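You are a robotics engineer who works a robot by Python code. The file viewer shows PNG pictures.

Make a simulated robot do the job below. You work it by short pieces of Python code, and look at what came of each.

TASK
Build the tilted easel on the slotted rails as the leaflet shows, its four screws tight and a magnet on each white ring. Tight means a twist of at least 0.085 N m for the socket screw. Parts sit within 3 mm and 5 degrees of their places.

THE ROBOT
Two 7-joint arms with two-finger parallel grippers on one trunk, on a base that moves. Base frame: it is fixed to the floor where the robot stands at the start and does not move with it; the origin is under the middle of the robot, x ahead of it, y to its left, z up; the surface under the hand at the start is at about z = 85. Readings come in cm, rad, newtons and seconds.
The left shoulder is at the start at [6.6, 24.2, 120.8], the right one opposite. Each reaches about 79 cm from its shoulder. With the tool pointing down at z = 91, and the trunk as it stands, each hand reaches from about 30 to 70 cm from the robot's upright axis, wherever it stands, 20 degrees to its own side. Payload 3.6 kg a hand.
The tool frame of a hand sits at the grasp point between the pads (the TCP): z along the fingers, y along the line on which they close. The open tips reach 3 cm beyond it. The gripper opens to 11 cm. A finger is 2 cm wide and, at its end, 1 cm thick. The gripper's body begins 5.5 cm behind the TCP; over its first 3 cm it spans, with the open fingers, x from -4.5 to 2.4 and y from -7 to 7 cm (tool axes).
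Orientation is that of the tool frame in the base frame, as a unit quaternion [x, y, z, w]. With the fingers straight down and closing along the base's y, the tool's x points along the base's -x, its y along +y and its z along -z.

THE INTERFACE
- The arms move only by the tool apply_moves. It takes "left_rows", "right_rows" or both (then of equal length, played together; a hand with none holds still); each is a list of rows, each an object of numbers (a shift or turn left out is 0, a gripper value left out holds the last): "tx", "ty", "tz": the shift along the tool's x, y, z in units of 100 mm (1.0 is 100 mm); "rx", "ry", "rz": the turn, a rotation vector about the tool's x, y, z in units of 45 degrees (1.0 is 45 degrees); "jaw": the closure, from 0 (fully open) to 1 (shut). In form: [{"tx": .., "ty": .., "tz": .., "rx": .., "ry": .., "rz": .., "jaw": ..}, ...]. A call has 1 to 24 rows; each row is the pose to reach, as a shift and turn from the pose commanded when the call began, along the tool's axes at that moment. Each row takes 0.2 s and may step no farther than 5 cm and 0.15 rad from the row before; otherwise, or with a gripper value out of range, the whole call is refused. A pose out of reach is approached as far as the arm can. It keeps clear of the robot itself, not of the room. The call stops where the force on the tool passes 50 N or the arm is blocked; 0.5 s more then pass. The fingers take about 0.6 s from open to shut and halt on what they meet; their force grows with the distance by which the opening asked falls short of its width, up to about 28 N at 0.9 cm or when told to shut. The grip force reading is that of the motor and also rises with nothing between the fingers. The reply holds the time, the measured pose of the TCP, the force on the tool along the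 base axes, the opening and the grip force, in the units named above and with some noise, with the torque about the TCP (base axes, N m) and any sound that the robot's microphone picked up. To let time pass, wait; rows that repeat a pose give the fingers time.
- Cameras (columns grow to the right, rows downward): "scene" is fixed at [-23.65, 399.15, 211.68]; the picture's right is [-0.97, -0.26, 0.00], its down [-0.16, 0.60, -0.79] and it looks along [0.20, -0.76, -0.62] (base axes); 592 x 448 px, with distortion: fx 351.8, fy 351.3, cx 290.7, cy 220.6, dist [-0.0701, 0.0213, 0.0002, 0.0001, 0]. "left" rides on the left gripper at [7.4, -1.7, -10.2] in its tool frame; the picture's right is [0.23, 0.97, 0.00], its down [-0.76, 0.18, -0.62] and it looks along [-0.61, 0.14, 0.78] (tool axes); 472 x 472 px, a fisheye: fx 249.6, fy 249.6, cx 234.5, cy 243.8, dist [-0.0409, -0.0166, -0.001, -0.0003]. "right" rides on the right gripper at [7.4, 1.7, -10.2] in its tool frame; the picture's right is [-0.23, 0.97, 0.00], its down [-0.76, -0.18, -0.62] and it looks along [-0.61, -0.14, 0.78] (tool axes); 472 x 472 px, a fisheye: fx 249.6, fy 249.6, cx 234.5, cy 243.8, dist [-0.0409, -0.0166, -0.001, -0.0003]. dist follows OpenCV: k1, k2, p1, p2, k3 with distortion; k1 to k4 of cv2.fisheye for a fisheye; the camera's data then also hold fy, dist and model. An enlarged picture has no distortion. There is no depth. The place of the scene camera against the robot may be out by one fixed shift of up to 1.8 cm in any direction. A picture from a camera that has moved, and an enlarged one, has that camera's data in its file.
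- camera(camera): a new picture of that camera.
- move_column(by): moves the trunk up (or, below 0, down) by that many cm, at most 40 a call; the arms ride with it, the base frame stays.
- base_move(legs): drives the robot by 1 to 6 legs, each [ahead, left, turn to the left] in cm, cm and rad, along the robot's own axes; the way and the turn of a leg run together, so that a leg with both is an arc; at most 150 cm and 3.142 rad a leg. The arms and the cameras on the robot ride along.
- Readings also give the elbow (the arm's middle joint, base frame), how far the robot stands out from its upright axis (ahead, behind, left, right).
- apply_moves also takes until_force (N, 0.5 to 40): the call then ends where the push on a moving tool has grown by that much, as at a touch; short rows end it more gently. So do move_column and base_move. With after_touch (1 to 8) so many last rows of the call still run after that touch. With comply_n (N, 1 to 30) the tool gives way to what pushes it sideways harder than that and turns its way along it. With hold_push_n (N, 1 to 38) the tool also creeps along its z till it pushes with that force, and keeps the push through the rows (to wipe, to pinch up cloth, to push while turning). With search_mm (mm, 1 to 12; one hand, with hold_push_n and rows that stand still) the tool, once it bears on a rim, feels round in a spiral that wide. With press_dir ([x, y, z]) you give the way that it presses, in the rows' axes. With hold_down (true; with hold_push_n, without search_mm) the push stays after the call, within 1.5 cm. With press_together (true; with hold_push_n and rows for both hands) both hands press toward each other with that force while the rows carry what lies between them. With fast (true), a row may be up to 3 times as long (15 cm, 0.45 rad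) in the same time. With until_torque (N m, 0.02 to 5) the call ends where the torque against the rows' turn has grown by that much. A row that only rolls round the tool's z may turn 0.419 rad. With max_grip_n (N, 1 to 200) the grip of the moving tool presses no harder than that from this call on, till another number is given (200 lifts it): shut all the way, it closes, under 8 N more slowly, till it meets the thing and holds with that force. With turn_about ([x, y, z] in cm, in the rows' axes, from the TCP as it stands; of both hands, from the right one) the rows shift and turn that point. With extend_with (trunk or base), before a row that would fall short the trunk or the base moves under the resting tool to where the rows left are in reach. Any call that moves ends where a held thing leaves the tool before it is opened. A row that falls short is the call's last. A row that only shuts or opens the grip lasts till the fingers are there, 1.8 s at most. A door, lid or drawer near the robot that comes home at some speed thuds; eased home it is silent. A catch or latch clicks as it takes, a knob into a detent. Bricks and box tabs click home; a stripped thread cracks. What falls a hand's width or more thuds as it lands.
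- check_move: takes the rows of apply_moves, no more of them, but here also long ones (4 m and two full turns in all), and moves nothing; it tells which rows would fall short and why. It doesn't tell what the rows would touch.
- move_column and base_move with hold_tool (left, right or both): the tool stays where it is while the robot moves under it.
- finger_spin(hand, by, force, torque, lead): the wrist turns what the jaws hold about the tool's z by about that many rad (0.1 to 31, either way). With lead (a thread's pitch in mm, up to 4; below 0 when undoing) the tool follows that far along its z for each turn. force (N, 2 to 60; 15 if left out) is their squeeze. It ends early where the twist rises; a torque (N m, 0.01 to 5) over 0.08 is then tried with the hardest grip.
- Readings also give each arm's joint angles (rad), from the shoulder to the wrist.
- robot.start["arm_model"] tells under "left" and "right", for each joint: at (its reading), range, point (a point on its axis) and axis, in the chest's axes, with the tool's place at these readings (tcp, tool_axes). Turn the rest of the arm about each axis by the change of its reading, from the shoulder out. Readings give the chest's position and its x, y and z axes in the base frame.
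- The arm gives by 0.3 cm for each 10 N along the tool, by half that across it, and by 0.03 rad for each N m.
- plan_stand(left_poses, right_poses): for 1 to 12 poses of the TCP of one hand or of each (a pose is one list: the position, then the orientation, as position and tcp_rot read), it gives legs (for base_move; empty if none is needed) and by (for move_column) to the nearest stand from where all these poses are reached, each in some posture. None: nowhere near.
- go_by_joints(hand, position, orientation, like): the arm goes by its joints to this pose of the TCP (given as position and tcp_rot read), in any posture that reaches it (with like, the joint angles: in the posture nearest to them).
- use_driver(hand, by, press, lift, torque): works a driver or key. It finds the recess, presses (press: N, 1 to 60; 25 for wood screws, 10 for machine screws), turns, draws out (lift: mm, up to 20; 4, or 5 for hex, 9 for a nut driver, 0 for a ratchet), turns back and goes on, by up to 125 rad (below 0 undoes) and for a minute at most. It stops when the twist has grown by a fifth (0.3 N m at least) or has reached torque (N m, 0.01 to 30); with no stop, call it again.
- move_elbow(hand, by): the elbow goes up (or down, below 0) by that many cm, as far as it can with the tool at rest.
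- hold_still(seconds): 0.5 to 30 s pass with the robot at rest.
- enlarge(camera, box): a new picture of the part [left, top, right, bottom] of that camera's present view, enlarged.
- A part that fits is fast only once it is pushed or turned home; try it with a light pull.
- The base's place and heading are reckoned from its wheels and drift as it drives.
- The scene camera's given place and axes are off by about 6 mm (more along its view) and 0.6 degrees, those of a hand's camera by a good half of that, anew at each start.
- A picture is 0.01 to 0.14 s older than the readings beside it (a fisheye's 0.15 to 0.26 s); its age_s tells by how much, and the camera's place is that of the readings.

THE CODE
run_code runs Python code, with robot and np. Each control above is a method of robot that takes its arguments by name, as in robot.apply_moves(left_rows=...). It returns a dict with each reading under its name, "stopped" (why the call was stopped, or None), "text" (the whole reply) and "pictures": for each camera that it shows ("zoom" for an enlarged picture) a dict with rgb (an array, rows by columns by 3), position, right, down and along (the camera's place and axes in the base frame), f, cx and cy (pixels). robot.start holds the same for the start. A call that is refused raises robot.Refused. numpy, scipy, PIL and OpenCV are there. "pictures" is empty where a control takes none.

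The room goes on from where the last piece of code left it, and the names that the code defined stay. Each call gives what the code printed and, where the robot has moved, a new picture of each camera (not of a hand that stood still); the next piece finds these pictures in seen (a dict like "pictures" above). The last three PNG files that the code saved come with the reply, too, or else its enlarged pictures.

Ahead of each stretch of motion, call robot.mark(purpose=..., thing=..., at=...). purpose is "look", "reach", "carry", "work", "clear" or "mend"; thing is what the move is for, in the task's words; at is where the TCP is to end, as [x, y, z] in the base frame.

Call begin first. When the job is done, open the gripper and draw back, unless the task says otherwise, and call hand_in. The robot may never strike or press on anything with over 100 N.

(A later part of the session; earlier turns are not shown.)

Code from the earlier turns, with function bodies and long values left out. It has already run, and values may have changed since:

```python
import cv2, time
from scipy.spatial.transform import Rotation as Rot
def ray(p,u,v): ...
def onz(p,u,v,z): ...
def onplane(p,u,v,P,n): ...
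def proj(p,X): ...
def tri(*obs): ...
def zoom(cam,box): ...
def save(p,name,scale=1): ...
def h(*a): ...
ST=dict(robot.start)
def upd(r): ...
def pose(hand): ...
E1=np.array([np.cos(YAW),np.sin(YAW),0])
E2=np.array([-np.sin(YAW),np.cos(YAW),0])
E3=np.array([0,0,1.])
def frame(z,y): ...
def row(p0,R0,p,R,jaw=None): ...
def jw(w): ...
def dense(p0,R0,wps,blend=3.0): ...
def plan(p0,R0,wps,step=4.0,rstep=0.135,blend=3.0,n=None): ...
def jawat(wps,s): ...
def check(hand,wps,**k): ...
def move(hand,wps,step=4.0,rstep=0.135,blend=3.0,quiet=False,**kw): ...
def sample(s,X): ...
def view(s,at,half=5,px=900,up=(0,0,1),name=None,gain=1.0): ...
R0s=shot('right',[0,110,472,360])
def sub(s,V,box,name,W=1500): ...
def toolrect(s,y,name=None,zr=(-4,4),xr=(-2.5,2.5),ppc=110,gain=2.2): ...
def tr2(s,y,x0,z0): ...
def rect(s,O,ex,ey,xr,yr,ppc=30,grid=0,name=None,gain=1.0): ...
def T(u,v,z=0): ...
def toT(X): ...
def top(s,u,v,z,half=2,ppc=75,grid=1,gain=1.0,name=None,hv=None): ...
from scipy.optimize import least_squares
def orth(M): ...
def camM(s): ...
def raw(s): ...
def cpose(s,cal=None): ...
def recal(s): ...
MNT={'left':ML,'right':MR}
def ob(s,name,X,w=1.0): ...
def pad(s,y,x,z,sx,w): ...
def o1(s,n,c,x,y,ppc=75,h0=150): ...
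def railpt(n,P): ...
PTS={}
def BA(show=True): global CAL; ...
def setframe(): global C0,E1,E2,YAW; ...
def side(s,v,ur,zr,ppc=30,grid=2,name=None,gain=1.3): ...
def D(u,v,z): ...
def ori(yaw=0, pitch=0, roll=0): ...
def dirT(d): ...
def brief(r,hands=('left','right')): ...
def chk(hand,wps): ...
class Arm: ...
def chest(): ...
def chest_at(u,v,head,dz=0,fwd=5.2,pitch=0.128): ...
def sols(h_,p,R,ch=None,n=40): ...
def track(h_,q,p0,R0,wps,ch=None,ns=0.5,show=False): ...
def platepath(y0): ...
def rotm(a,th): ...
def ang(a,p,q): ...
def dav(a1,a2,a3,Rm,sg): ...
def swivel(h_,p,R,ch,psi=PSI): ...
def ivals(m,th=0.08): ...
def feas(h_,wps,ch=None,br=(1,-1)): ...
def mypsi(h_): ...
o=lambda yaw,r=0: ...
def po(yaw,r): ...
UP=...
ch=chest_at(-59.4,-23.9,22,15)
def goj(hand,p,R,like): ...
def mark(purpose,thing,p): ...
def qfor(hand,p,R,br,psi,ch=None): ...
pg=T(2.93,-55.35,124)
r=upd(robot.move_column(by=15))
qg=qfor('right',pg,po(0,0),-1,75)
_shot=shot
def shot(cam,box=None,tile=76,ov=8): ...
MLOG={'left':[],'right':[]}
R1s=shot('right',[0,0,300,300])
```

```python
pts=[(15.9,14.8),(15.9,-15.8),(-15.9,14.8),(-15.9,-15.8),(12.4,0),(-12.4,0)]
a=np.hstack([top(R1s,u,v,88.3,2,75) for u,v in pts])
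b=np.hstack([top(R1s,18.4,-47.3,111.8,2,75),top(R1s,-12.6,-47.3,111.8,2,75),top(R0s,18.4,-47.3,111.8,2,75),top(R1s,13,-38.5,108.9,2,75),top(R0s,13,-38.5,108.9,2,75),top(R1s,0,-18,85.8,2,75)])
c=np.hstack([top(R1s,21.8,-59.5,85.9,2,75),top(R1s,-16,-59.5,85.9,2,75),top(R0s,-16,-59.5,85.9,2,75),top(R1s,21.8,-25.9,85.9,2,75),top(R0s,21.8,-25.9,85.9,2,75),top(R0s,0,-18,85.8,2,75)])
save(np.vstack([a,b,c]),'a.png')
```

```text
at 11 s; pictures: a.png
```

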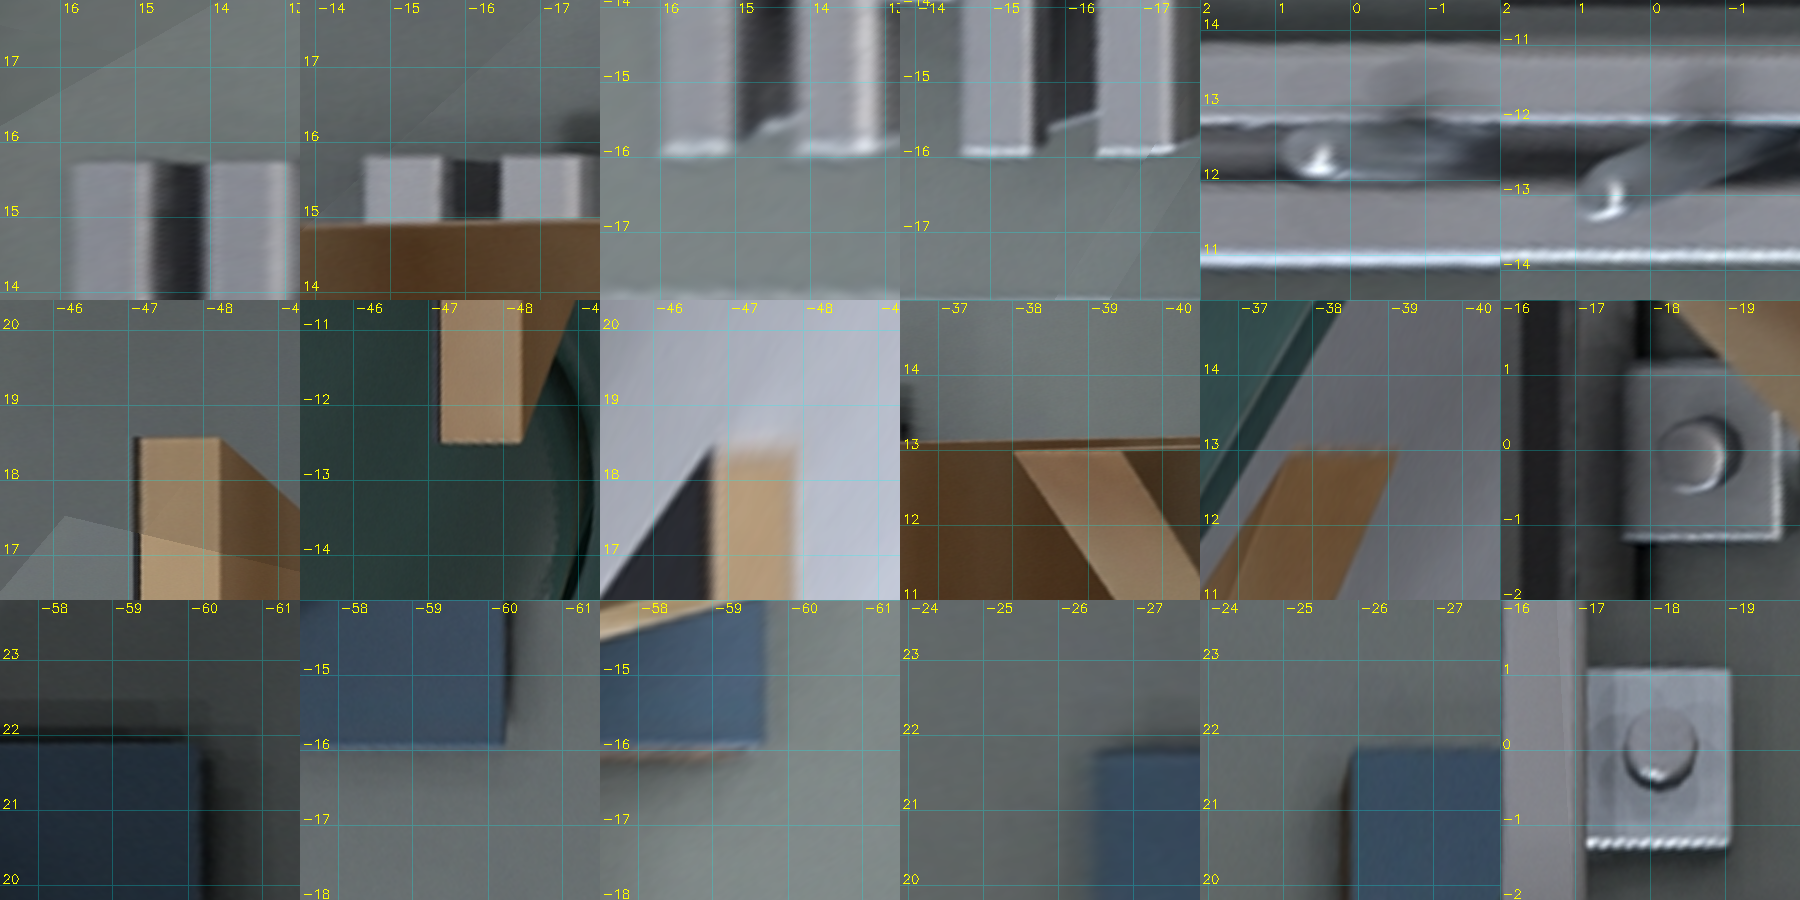

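```python
def o2(s,n,c,x,y,ppc=75,w=1.0,S=300): ob(s,n,T(c[0]-(y%S-S/2)/ppc,c[1]-(x%S-S/2)/ppc,c[2]),w)
o2(R1s,'eFL',(15.9,14.8,88.3),176,162,w=.7);o2(R1s,'eFR',(15.9,-15.8,88.3),470,156);o2(R1s,'eNL',(-15.9,14.8,88.3),762,149,w=.7);o2(R1s,'eNR',(-15.9,-15.8,88.3),1064,151)
o2(R1s,'pF',(12.4,0,88.3),1300,150,w=.6);o2(R1s,'pN',(-12.4,0,88.3),1597,197,w=.6)
o2(R1s,'bdA',(18.4,-47.3,111.8),133,437);o2(R0s,'bdA',(18.4,-47.3,111.8),715,447);o2(R1s,'bdB',(18.4,-47.3,111.8),220,438);o2(R0s,'bdB',(18.4,-47.3,111.8),797,445,w=.6)
o2(R1s,'ckA',(13,-38.5,108.9),1014,452);o2(R0s,'ckA',(13,-38.5,108.9),1290,448,w=.6);o2(R1s,'ckB',(13,-38.5,108.9),1121,451);o2(R0s,'ckB',(13,-38.5,108.9),1398,449)
o2(R1s,'tab',(0,-18,85.8),1690,453,w=.7);o2(R0s,'tab',(0,-18,85.8),1661,741,w=.7)
o2(R1s,'mat1',(-16,-59.5,85.9),505,744);o2(R0s,'mat1',(-16,-59.5,85.9),765,744);o2(R1s,'mat2',(21.8,-25.9,85.9),1094,751);o2(R0s,'mat2',(21.8,-25.9,85.9),1351,749)
BA();setframe()
for n in('bdA','bdB','ckA','ckB','tab','mat1','mat2','bb1','s1'): print(n,toT(PTS[n]))
```

```text
cost 15.302813308178813
L [-0.283 -0.059 -0.537] [0.254 0.158 0.58 ] sd [0.019 0.064 0.033] [0.064 0.05  0.042]
R [-0.253 -0.183 -0.214] [-0.168 -0.293  0.064] sd [0.018 0.074 0.043] [0.069 0.039 0.055]
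{'cx': (63.526, 0.04), 'cy': (0.135, 0.025), 'yaw': (-0.38, 0.001), 'ea': (16.0, 0.022), 'b': (15.51, 0.018), 'zr': (88.065, 0.06), 'na': (10.016, 0.029), 'zn': (87.81, 0.064), 'pa': (12.502, 0.031), 'zp': (89.198, 0.068), 'pw': (0.962, 0.01), 'zt': (2.84, 0.109), 'py': (0.092, 0.027)}
[('eFL', 0.09), ('mat1', 0.08), ('pad', 0.004), ('pad', 0.005), ('pad', 0.01), ('pad', 0.005), ('pad', 0.014), ('pad', 0.003), ('pad', 0.003), ('pad', 0.009)]
bdA [ 18.601 -46.99  111.838]
bdB [ 18.602 -48.133 111.807]
ckA [ 13.032 -37.829 108.859]
ckB [ 13.045 -39.271 108.872]
tab [  0.03  -18.21   85.745]
mat1 [-15.973 -60.068  85.687]
mat2 [ 21.966 -26.086  85.683]
bb1 [-13.624  44.972  85.949]
s1 [-12.759  45.841  88.383]
at 11 s; pictures: none, as the robot has not moved
```

```python
a=np.hstack([top(R1s,u,-55.6,115.65,2,75) for u in (16,3,-9)]+[side(R0s,-55.0,(5,1),(115.2,111.2),75,1),side(R0s,-55.0,(22,18),(117,113),75,1),side(R0s,-55.0,(-13,-17),(88,84),75,1)])
save(a,'a.png')
o=po
CARRY=[(T(3,-55.6,118),o(0,0)),(T(-6,-56,118),o(-10,0)),(T(-15,-53,118),o(-45,0)),(T(-17,-40,118),o(-85,0)),(T(-17,-20,119),o(-90,0)),(T(-15,-8,120),o(-90,25)),(T(-13,0,120),o(-90,55)),(T(-12,0,115),o(-90,75))]
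chk('right',[(T(3,-55.6,112),o(0,0))]+CARRY);feas('right',CARRY,br=(-1,))
```

```text
every row is in reach
[  3. -56. 118.] L51  -1:[(-55, -50), (50, 110)][ 2.2 -2.2 -1.9]
[ -6. -56. 118.] L42  -1:[(60, 90), (195, 195)][ 2.2 -2.  -1.6]
[-15. -53. 118.] L33  -1:[(65, 80)][ 2.4 -2.4 -0.5]
[-17. -40. 118.] L30  -1:[(65, 105)][ 2.5 -2.6  0.8]
[-17. -20. 119.] L39  -1:[(65, 145)][ 2.3 -2.1  0.8]
[-15.  -8. 120.] L44  -1:[(65, 160)][ 1.9 -2.2  1. ]
[-13.   0. 120.] L49  -1:[(30, 140)][ 1.4 -2.4  1.1]
[-12.  -0. 115.] L50  -1:[(20, 125)][ 0.7 -2.4  1. ]
at 11 s; pictures: scene, a.png
```

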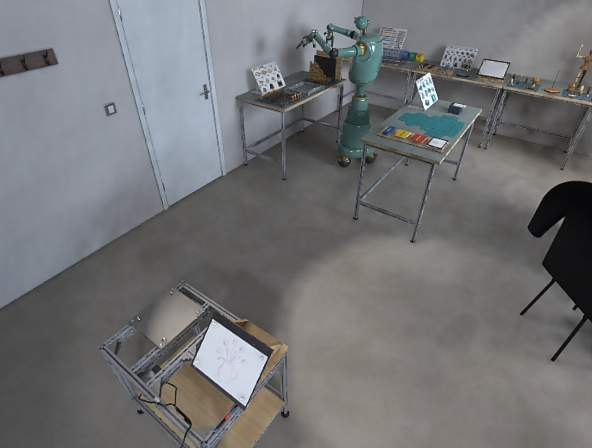

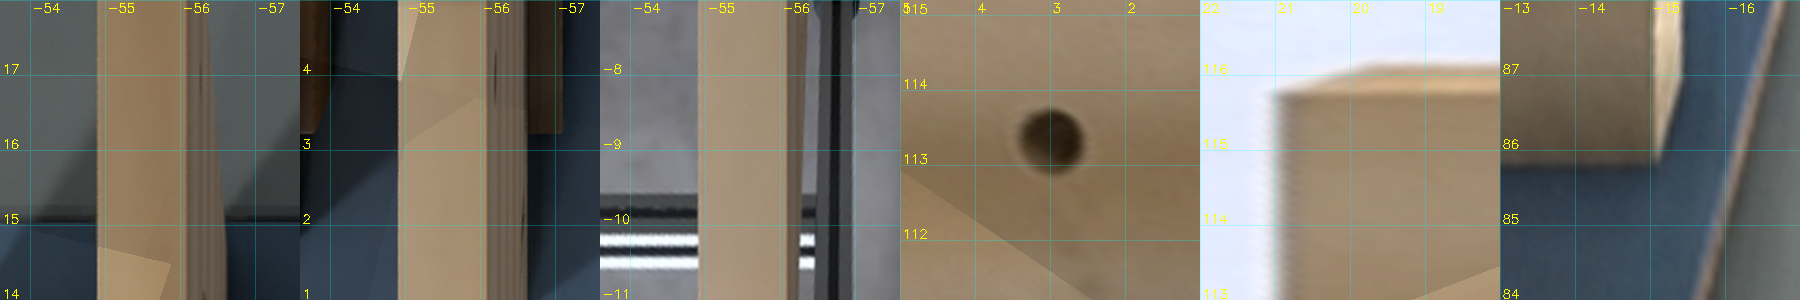

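```python
def upd(r):
    for k,v in r.items():
        if k!='pictures': ST[k]=v
    for c in('left','right'):
        if c in r.get('pictures',{}) and c+'_position' in r:
            s=r['pictures'][c];p,R=pose(c);MLOG[c].append((R.inv().apply(np.array(s['position'])-p),R.inv().as_matrix()@orth(camM(s))))
    return r
def grip(hand,w=0,n=1,**kw):
    r=upd(robot.apply_moves(**{hand+'_rows':[{'jaw':float(min(1,max(0,jw(w))))}]*n},**kw));brief(r,(hand,));return r
pg=T(3.0,-55.5,112.6);mark('reach','base plate',pg)
r=move('right',[(T(3.0,-55.5,119.5),po(0,0),jw(4.5)),(pg,po(0,0),jw(3.5))],step=2.5)
if not r['stopped']: grip('right',0)
for c in MLOG:
    for t_,M_ in MLOG[c]: print(c,t_,np.degrees(Rot.from_matrix(MNT[c].T@M_).as_rotvec()))
```

```text
right T [  2.97  -55.653 112.7  ] z [-0.004 -0.001 -1.   ] y [ 0.006 -1.     0.001] F [ 0.1 -0.3  0.8] M [-0.02  0.   -0.03] w 3.51 g 0.0
   elbow [-24.3 -65.9 132. ] q [1.257, 1.201, -1.211, 1.312, 2.059, -1.913, -2.061]
t 12.6 stopped: None chest [1.4, -0.04, 135.95] base [-0.52, 0.07, 0.003]
  | right joints allow a turn about the tool's z of: [5.061, -0.873]
right T [  3.022 -55.514 112.71 ] z [ 0.003  0.007 -1.   ] y [ 0.002 -1.    -0.007] F [0.7 0.1 0.3] M [ 0.1   0.04 -0.18] w 1.21 g 27.9
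   elbow [-23.9 -66.1 132. ] q [1.255, 1.204, -1.208, 1.316, 2.058, -1.902, -2.063]
t 13.2 stopped: None chest [1.41, -0.04, 135.95] base [-0.52, 0.07, 0.003]
  | right joints allow a turn about the tool's z of: [5.061, -0.873]
right [  7.419   1.915 -10.204] [ 0.047  0.035 -0.073]
at 13 s; pictures: scene, right
```

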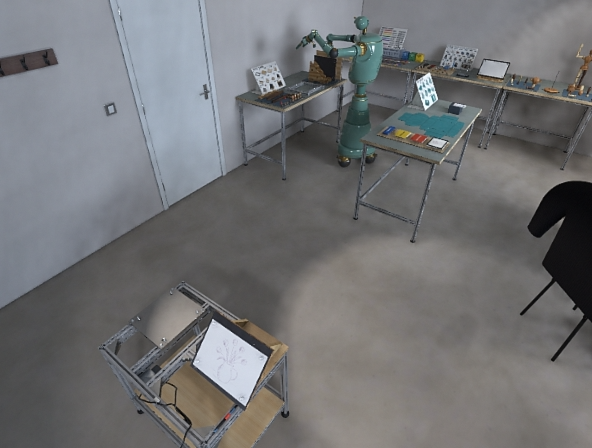

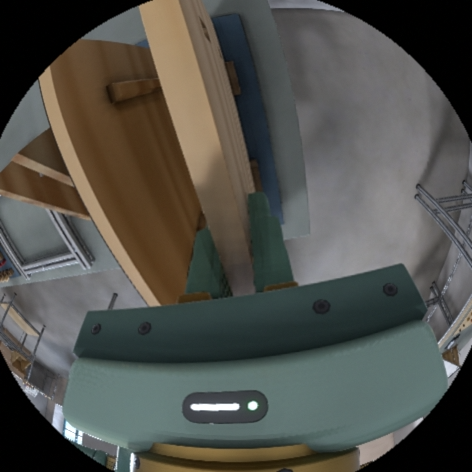

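```python
def move2(L,Rr,step=4.0,rstep=0.135,blend=3.0,dry=False,**kw):
    H={'left':L,'right':Rr};P0={h_:pose(h_) for h_ in H}
    n=max(len(plan(*P0[h_],H[h_],step,rstep,blend)) for h_ in H);pl={h_:plan(*P0[h_],H[h_],step,rstep,blend,n) for h_ in H}
    if dry:
        ix=np.unique(np.linspace(0,n-1,min(n,24)).round().astype(int))
        print(n,robot.check_move(**{h_+'_rows':[row(*P0[h_],pl[h_][i][0],pl[h_][i][1]) for i in ix] for h_ in H})['text']);return
    nc=int(np.ceil(n/24));sz=int(np.ceil(n/nc))
    for c in range(0,n,sz):
        r=upd(robot.apply_moves(**{h_+'_rows':[row(*P0[h_],p,R,jawat(H[h_],s)) for p,R,s in pl[h_][c:c+sz]] for h_ in H},**kw))
        if r['stopped']: break
        P0={h_:pl[h_][min(c+sz,n)-1][:2] for h_ in H}
    brief(r);return r
def ok(hand,wps,**k):
    return 'every row' in check(hand,wps,**k)['text']
C1=[(T(3.02,-55.5,119),po(0,0)),(T(-7,-56,119),po(-8,0)),(T(-17,-54,118.5),po(-45,0)),(T(-18.5,-40,118.5),po(-85,0)),(T(-18,-15,119),po(-90,0))]
LO=[(T(-16,27,135),ori(-45,35))]
if ok('right',C1,step=3.5,blend=2):
    mark('carry','base plate',C1[-1][0]);r=move2(LO,C1,step=3.5,blend=2)
```

```text
23 every row is in reach
left T [-15.951  27.005 135.16 ] z [ 0.402 -0.412 -0.818] y [ 0.709  0.705 -0.007] F [-0.4 -1.5  1.2] M [ 0.03  0.03 -0.01] w 11.01 g 0.0
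   elbow [-48.4  26.6 138.1] q [1.613, 0.717, -0.97, 0.976, 2.423, -2.082, -0.133]
right T [-18.04  -15.104 118.67 ] z [-0.005 -0.004 -1.   ] y [-1.    -0.     0.005] F [ 0.5  0.9 -7.8] M [ 0.01 -0.02 -0.01] w 1.21 g 27.8
   elbow [-15.8 -44.  134.3] q [1.515, 0.433, -1.414, 1.822, 2.246, -2.114, 0.913]
t 19.0 stopped: None chest [1.36, 0.12, 136.25] base [-0.52, 0.07, 0.003]
  | left joints allow a turn about the tool's z of: [3.316, -3.491]
  | right joints allow a turn about the tool's z of: [2.967, -4.363]
at 19 s; pictures: scene, right, left
```

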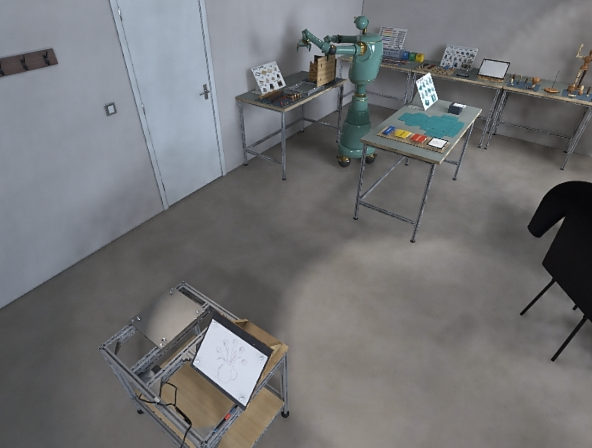

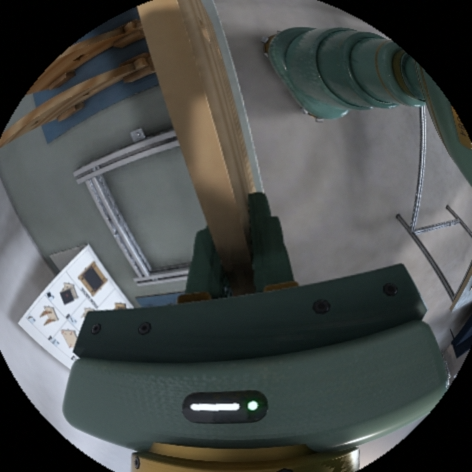

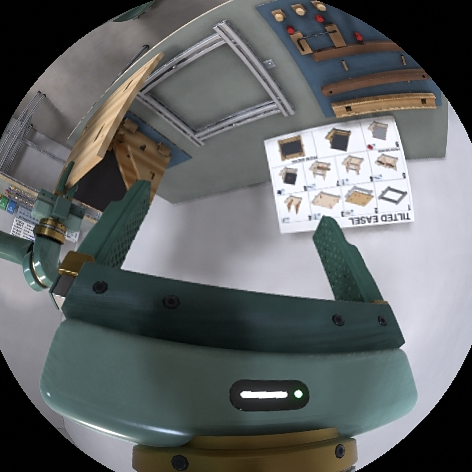

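```python
L2s=shot('left',[60,0,440,200]);R2s=shot('right',[0,30,230,300])
FEAT=[('eFL',16,15.5,88.05),('eFR',16,-15.5,88.05),('eNL',-16,15.5,88.05),('eNR',-16,-15.5,88.05),('nFL',10,15.5,87.8),('nFR',10,-15.5,87.8),('nNL',-10,15.5,87.8),('nNR',-10,-15.5,87.8),('pF',12.5,0,89.2),('pN',-12.5,0,89.2)]
def sheet(s,F,half=2,ppc=75,ncol=5,gain=1.2):
    im=[top(s,u,v,z,half,ppc,1,gain) for n,u,v,z in F]
    for i,f in zip(im,F): cv2.putText(i,f[0],(i.shape[1]-60,i.shape[0]-8),0,0.55,(255,80,255),2)
    while len(im)%ncol: im.append(im[0]*0)
    return np.vstack([np.hstack(im[i:i+ncol]) for i in range(0,len(im),ncol)])
save(sheet(L2s,FEAT),'a.png');save(sheet(R2s,FEAT),'b.png')
for c in MLOG:
    for t_,M_ in MLOG[c]: print(c,t_,np.degrees(Rot.from_matrix(MNT[c].T@M_).as_rotvec()))
```

```text
left [  7.381  -1.731 -10.19 ] [0.153 0.116 0.025]
right [  7.419   1.915 -10.204] [ 0.047  0.035 -0.073]
right [  7.468   1.748 -10.183] [-0.058 -0.089  0.023]
at 19 s; pictures: a.png, b.png
```

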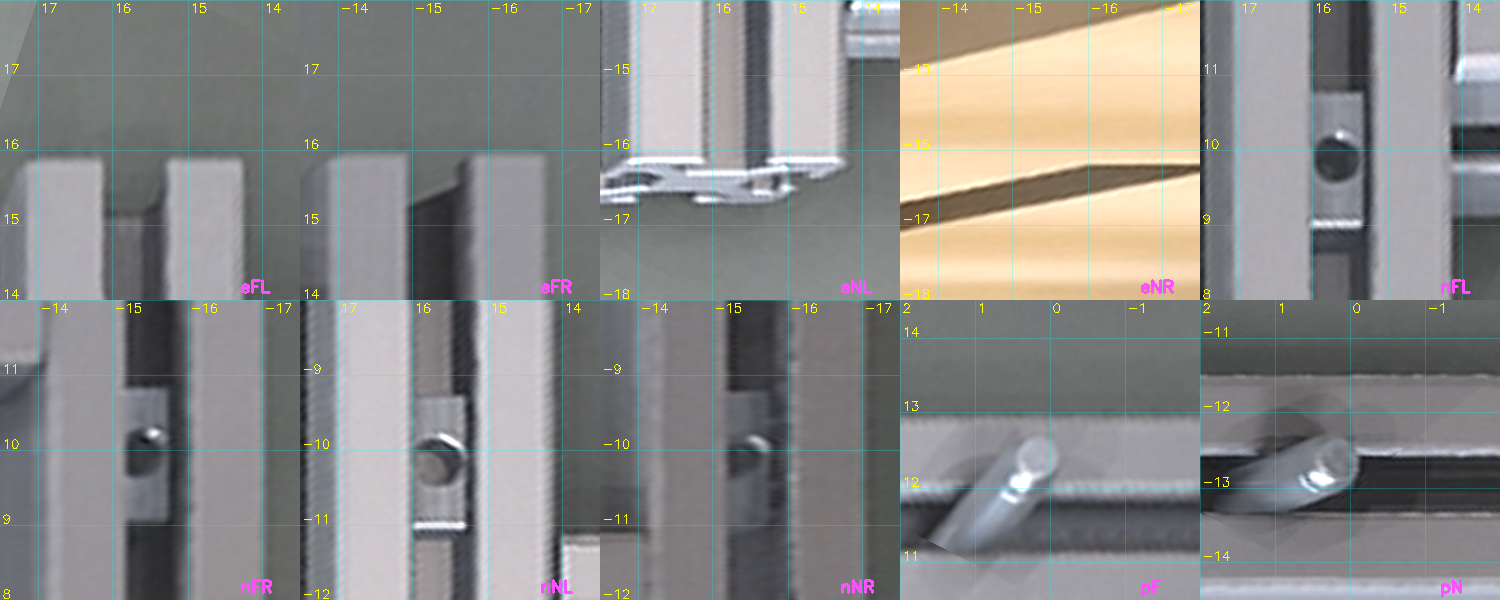

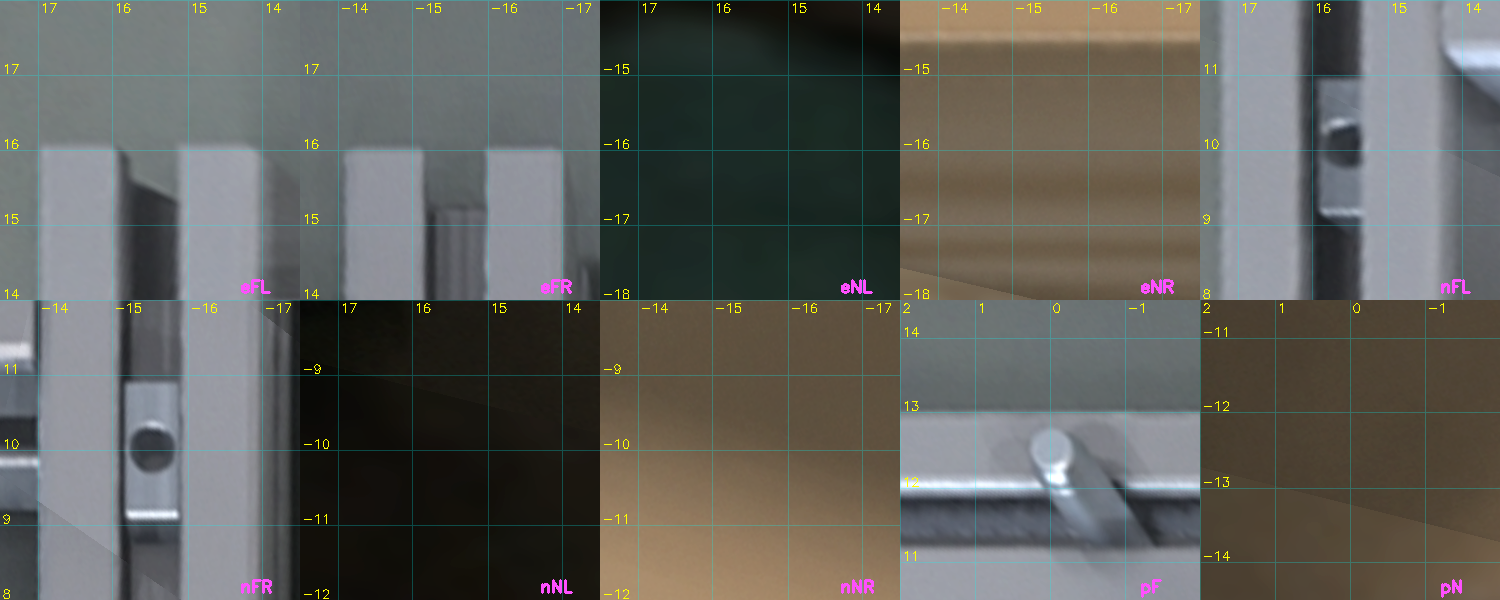

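```python
def obs(s,F,d,ppc=75,S=300):
    for n,u,v,z in F:
        if n in d: o2(s,n,(u,v,z),d[n][0],d[n][1],ppc,d[n][2] if len(d[n])>2 else 1.0,S)
obs(L2s,FEAT,dict(eFL=(134,159),eFR=(436,154),eNL=(735,158),nFL=(1336,157),nFR=(143,452,.7),nNL=(438,461),pF=(1037,455),pN=(1337,459)))
obs(R2s,FEAT,dict(eFL=(149,147),eFR=(454,149),nFL=(1345,143,.6),nFR=(152,447),pF=(1052,449)))
BA();setframe()
C2=[(T(-15,-6,119),po(-90,25)),(T(-13,0,118),po(-90,55)),(T(-11.8,0,113),po(-90,80))]
check('right',C2,step=3,rstep=0.11);
```

```text
cost 24.01736809494797
L [-0.267 -0.101 -0.511] [0.113 0.099 0.617] sd [0.017 0.059 0.029] [0.041 0.038 0.031]
R [-0.246 -0.188 -0.224] [-0.202 -0.313  0.107] sd [0.017 0.068 0.044] [0.056 0.032 0.039]
{'cx': (63.579, 0.027), 'cy': (0.134, 0.018), 'yaw': (-0.381, 0.001), 'ea': (16.019, 0.02), 'b': (15.535, 0.015), 'zr': (88.052, 0.061), 'na': (10.042, 0.022), 'zn': (87.8, 0.062), 'pa': (12.522, 0.024), 'zp': (89.177, 0.063), 'pw': (0.962, 0.01), 'zt': (2.836, 0.102), 'py': (0.086, 0.024)}
[('nFL', 0.07), ('eFL', 0.08), ('eFL', 0.13), ('eFR', 0.07), ('bdA', 0.07), ('mat1', 0.07), ('eFR', 0.07), ('eNL', 0.07), ('pad', 0.013), ('pad', 0.007), ('pad', 0.007), ('pad', 0.012), ('pad', 0.014), ('pad', 0.008), ('pad', 0.008), ('pad', 0.013)]
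14 every row is in reach
at 19 s; pictures: scene
```

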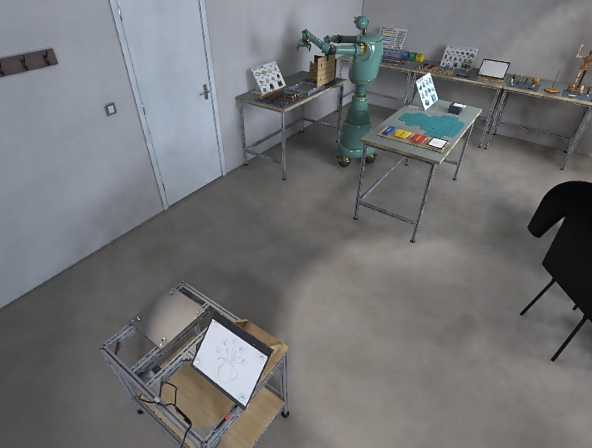

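```python
mark('carry','base plate',T(-11.8,0,98))
r=move('right',C2,step=3,rstep=0.11)
if not r['stopped'] and ST['right_grip_width']<1.5:
    r=upd(robot.move_column(by=-15));brief(r)
    chk('right',[(T(-11.8,0,93),po(-90,82)),(T(-17,0,93),po(-90,83)),(T(-17.3,0,88.6),po(-90,90)),(T(-20,0,88.6),po(-90,90))])
```

```text
right T [-12.006  -0.064 112.89 ] z [ 0.98   0.001 -0.199] y [-0.199  0.    -0.98 ] F [-1.1  0.1 -6.6] M [ 0.01  0.87 -0.03] w 1.21 g 28.5
   elbow [-23.8 -24.9 129. ] q [1.408, -0.229, -2.014, 1.286, 1.108, -2.304, 1.36]
t 22.2 stopped: None chest [1.46, 0.05, 136.31] base [-0.52, 0.07, 0.003]
  | right joints allow a turn about the tool's z of: [2.618, -4.363]
left T [-16.081  26.937 120.13 ] z [ 0.403 -0.408 -0.819] y [ 0.708  0.707 -0.003] F [-0.4 -0.4 -0.4] M [ 0.   -0.01  0.02] w 11.01 g 0.0
   elbow [-48.3  29.4 121.4] q [1.639, 0.815, -0.901, 1.192, 2.454, -2.103, -0.007]
right T [-11.954  -0.086  98.15 ] z [ 0.979  0.002 -0.201] y [-0.201 -0.007 -0.979] F [ 0.7 -0.4 -7.6] M [-0.03  0.93  0.01] w 1.21 g 28.5
   elbow [-28.3 -28.6  98.3] q [0.817, -0.178, -1.241, 1.417, -0.035, -2.166, 0.56]
t 24.6 stopped: None chest [4.57, 0.1, 121.22] base [-0.53, 0.07, 0.003]
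every row is in reach
at 25 s; pictures: scene, right, left
```

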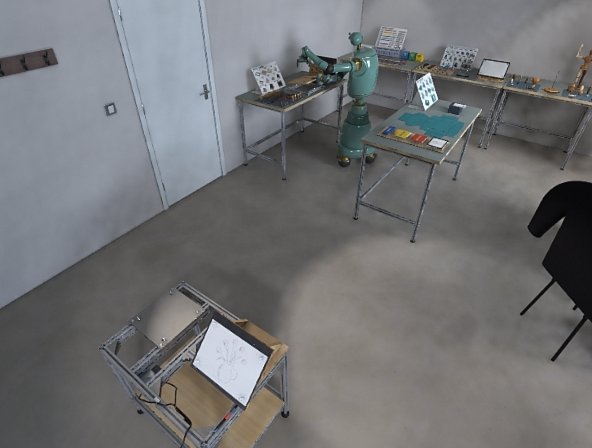

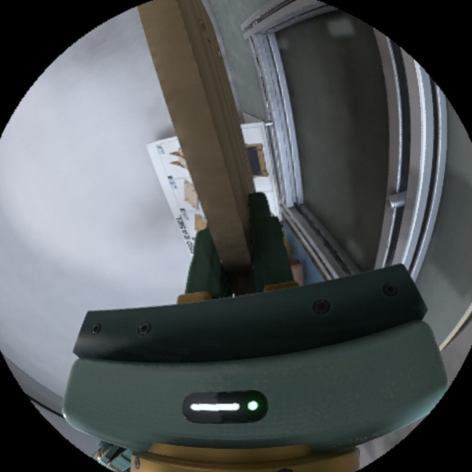

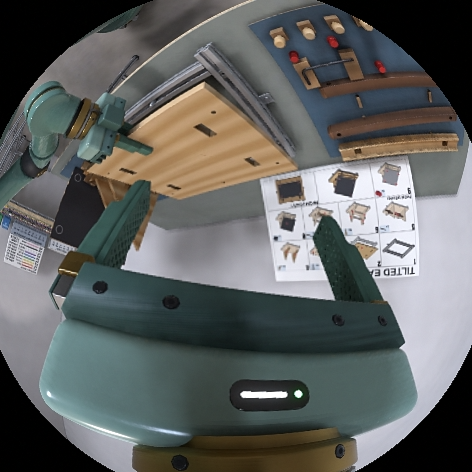

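```python
L3s=shot('left',[20,20,330,220])
def platepose0():
    p,R=pose('right');M=R.as_matrix();return p+M@[0,-0.6,11.9],np.stack([M[:,2],-M[:,0],-M[:,1]],1)
PF=[('hF',12.5,0),('sFL',10,15.5),('sFR',10,-15.5),('sNL',-10,15.5),('sNR',-10,-15.5),('cFL',15,18),('cFR',15,-18),('cNL',-15,18),('cNR',-15,-18),('slNL',-7,11.5)]
def psheet(s,P,F,half=2,ppc=75,ncol=5,gain=1.0):
    im=[rect(s,P[0]+P[1][:,2]*(f[3] if len(f)>3 else 0),P[1][:,1],P[1][:,0],(f[2]+half,f[2]-half),(f[1]+half,f[1]-half),ppc,1,None,gain) for f in F]
    for i,f in zip(im,F): cv2.putText(i,f[0],(i.shape[1]-60,i.shape[0]-8),0,0.55,(255,80,255),2)
    while len(im)%ncol: im.append(im[0]*0)
    return np.vstack([np.hstack(im[i:i+ncol]) for i in range(0,len(im),ncol)])
PP0=platepose0();print(np.linalg.det(PP0[1]))
save(psheet(L3s,PP0,PF),'a.png');save(sheet(L3s,FEAT),'b.png')
view(L3s,T(-17,0,96),14,900,name='c.png');
```

```text
1.0000000000000004
at 25 s; pictures: a.png, b.png, c.png
```

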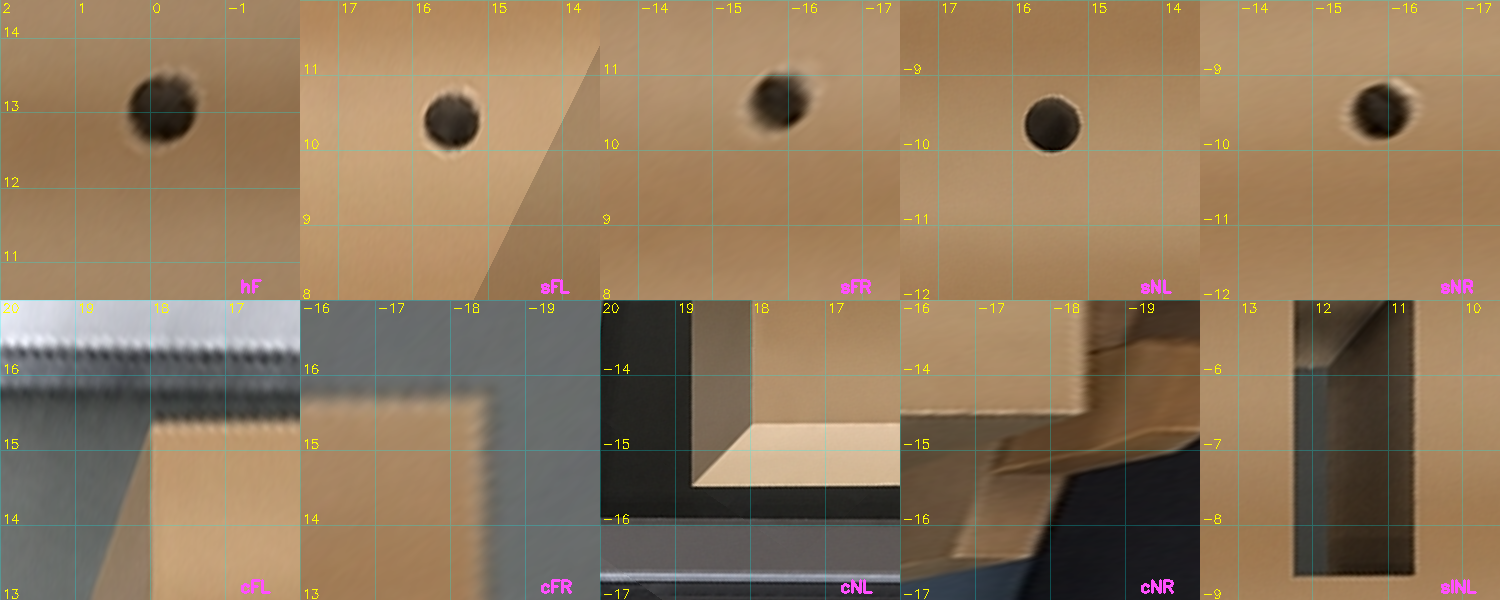

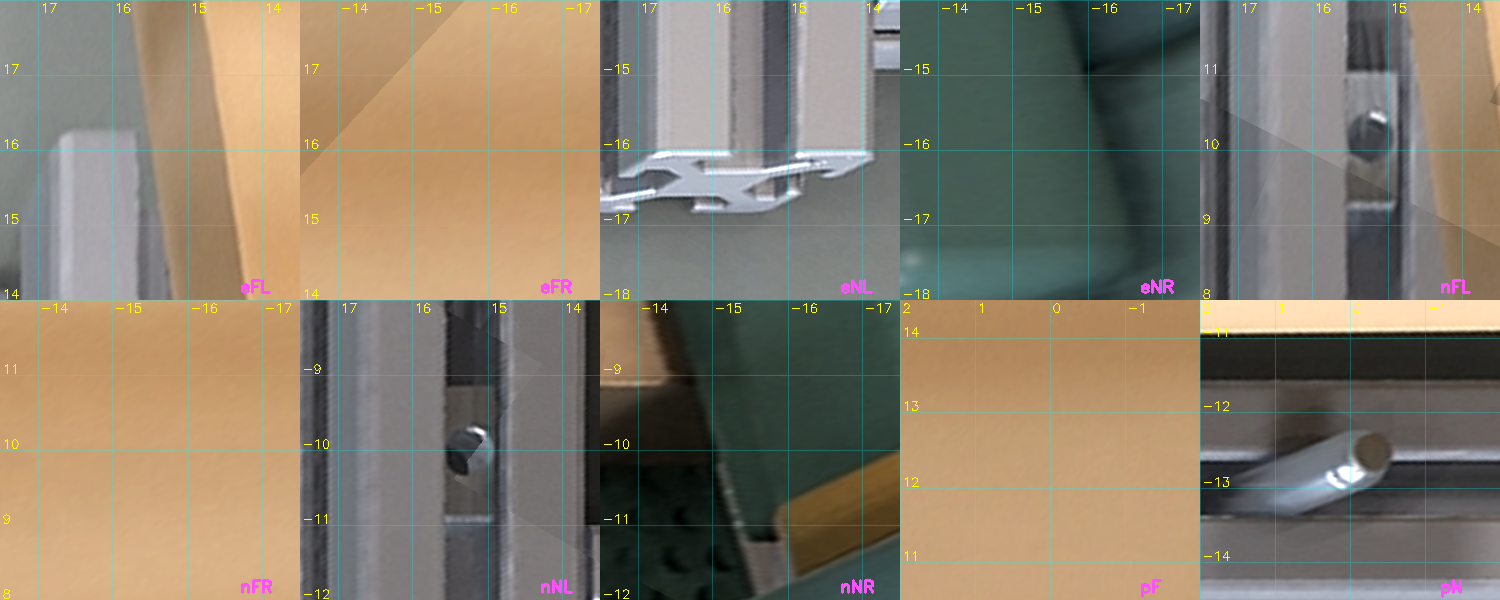

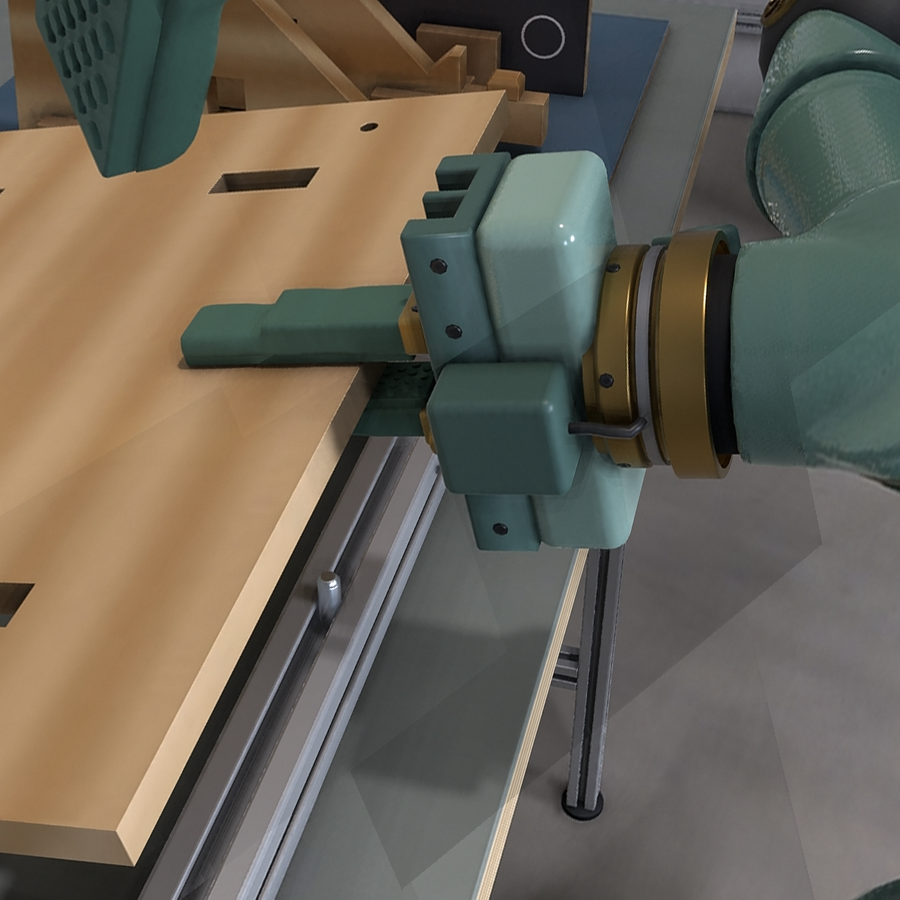

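```python
def dirc(s,X):
    d=camM(s).T@(np.array(X,float)-s['position']);return d/np.linalg.norm(d)
def px2(c,x,y,ppc=75,S=300): return np.array([c[0]-(y%S-S/2)/ppc,c[1]-(x%S-S/2)/ppc])
def fixshot(s,pairs,sp=0.08,sr=0.003):
    # pairs: (true world point, seen world point)
    ds=[dirc(s,b) for a,b in pairs];p,M=cpose(s)
    def res(x):
        M2=Rot.from_rotvec(x[3:]).as_matrix()@M;r=[x[:3]/sp,x[3:]/sr]
        for (a,b),d in zip(pairs,ds):
            e=M2.T@(a-p-x[:3]);r.append((e/np.linalg.norm(e)-d)/0.0007)
        return np.concatenate(r)
    f=least_squares(res,np.zeros(6));x=f.x;s['position']=p+x[:3];s['right'],s['down'],s['along']=(Rot.from_rotvec(x[3:]).as_matrix()@M).T
    print('shot fix',dirT(x[:3]),np.degrees(dirT(x[3:])),'cost %.1f'%f.cost)
def fixby(s,F,d,ppc=75,S=300):
    fixshot(s,[(T(u,v,z),T(*px2((u,v),*d[n][:2],ppc,S),z)) for n,u,v,z in F if n in d])
def pdirs(s,P,F,d,ppc=75,S=300):
    out=[]
    for f in F:
        if f[0] in d:
            zz=f[3] if len(f)>3 else 0;q=px2(f[1:3],*d[f[0]],ppc,S);out.append((np.array([f[1],f[2],zz],float),dirc(s,P[0]+P[1]@[q[0],q[1],zz])))
    return out
def pnp(views,P,sp=1.0,sr=0.03):
    def res(x):
        M=Rot.from_rotvec(x[3:]).as_matrix()@P[1];r=[x[:3]/sp,x[3:]/sr]
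        for s,ds in views:
            for m,d in ds:
                e=camM(s).T@(P[0]+x[:3]+M@m-s['position']);r.append((e/np.linalg.norm(e)-d)/0.0007)
        return np.concatenate(r)
    f=least_squares(res,np.zeros(6));x=f.x;sd=np.sqrt(np.diag(np.linalg.inv(f.jac.T@f.jac)))
    print('pnp',dirT(x[:3]),np.degrees(dirT(x[3:])),'cost %.1f'%f.cost,'sd',sd[:3],np.degrees(sd[3:]));return P[0]+x[:3],Rot.from_rotvec(x[3:]).as_matrix()@P[1]
pd=pdirs(L3s,PP0,PF,dict(hF=(163,108),sFL=(452,121),sFR=(780,101),sNL=(1052,124),sNR=(1381,111),cFL=(151,422),cFR=(488,397),cNL=(752,423),cNR=(1086,412)))
fixby(L3s,FEAT,dict(eNL=(764,153),nFL=(1371,135),nNL=(470,451),pN=(1372,452),eFL=(170,131)))
PP=pnp([(L3s,pd)],PP0)
for n,m in(('far hole bottom',[12.5,0,-1.2]),('near hole bottom',[-12.5,0,-1.2]),('far L',[15,18,-1.2]),('far R',[15,-18,-1.2])): print(n,toT(PP[0]+PP[1]@m),toT(PP0[0]+PP0[1]@m))
p,R=pose('right');print('in hand',R.inv().apply(PP[0]-p),np.degrees(Rot.from_matrix(PP0[1].T@PP[1]).as_rotvec()))
```

```text
shot fix [ 0.123  0.026 -0.092] [0.13  0.131 0.079] cost 5.4
pnp [ 0.46   0.113 -0.197] [-0.158  0.136  0.132] cost 1.1 sd [0.018 0.039 0.032] [0.064 0.066 0.038]
far hole bottom [12.276  0.093 92.422] [11.825 -0.038 92.647]
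near hole bottom [-12.199  -0.003  97.515] [-12.663  -0.092  97.683]
far L [14.62  18.102 91.752] [14.211 17.967 92.033]
far R [ 14.828 -17.896  92.072] [ 14.336 -18.032  92.254]
in hand [-0.113 -0.5   12.391] [-0.182  0.135  0.098]
at 25 s; pictures: none, as the robot has not moved
```

```python
def TM(): return np.stack([E1,E2,E3],1)
def want(hand,P,m,X,M):
    # tool pose that brings the held thing (pose P) to axes M with its point m at X
    p,R=pose(hand);dR=M@P[1].T;return X+dR@(p-(P[0]+P[1]@m)),Rot.from_matrix(dR)*R
def inhand(hand,P):
    p,R=pose(hand);return R.inv().apply(P[0]-p),R.inv().as_matrix()@P[1]
def held(hand,H):
    p,R=pose(hand);return p+R.apply(H[0]),R.as_matrix()@H[1]
def tilt(deg): return TM()@Rot.from_rotvec([0,np.radians(deg),0]).as_matrix()
HP=inhand('right',PP)
w=want('right',PP,[12.5,0,-1.2],T(12.46,0,89.75),tilt(10.0));print(toT(w[0]))
mark('carry','base plate',w[0]);r=move('right',[w],step=1.2)
L4s=shot('left',[20,20,330,220]);PP0=held('right',HP)
save(psheet(L4s,PP0,PF),'a.png');save(sheet(L4s,FEAT),'b.png')
R3s=shot('right',[190,70,330,300],tile=60);view(R3s,T(12.5,0,89),3,700,name='c.png',gain=1.5);
```

```text
[-11.935  -0.09   94.732]
right T [-11.949  -0.019  94.63 ] z [ 0.99  -0.001 -0.138] y [-0.138  0.005 -0.99 ] F [ 0.2  0.1 -7.7] M [-0.01  0.89  0.02] w 1.21 g 28.2
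   elbow [-28.9 -28.9  97.6] q [0.796, -0.176, -1.309, 1.297, -0.122, -2.1, 0.663]
t 26.6 stopped: None chest [4.66, -0.03, 121.02] base [-0.52, 0.07, 0.003]
  | right joints allow a turn about the tool's z of: [1.222, -4.538]
at 27 s; pictures: scene, right, a.png, b.png, c.png
```

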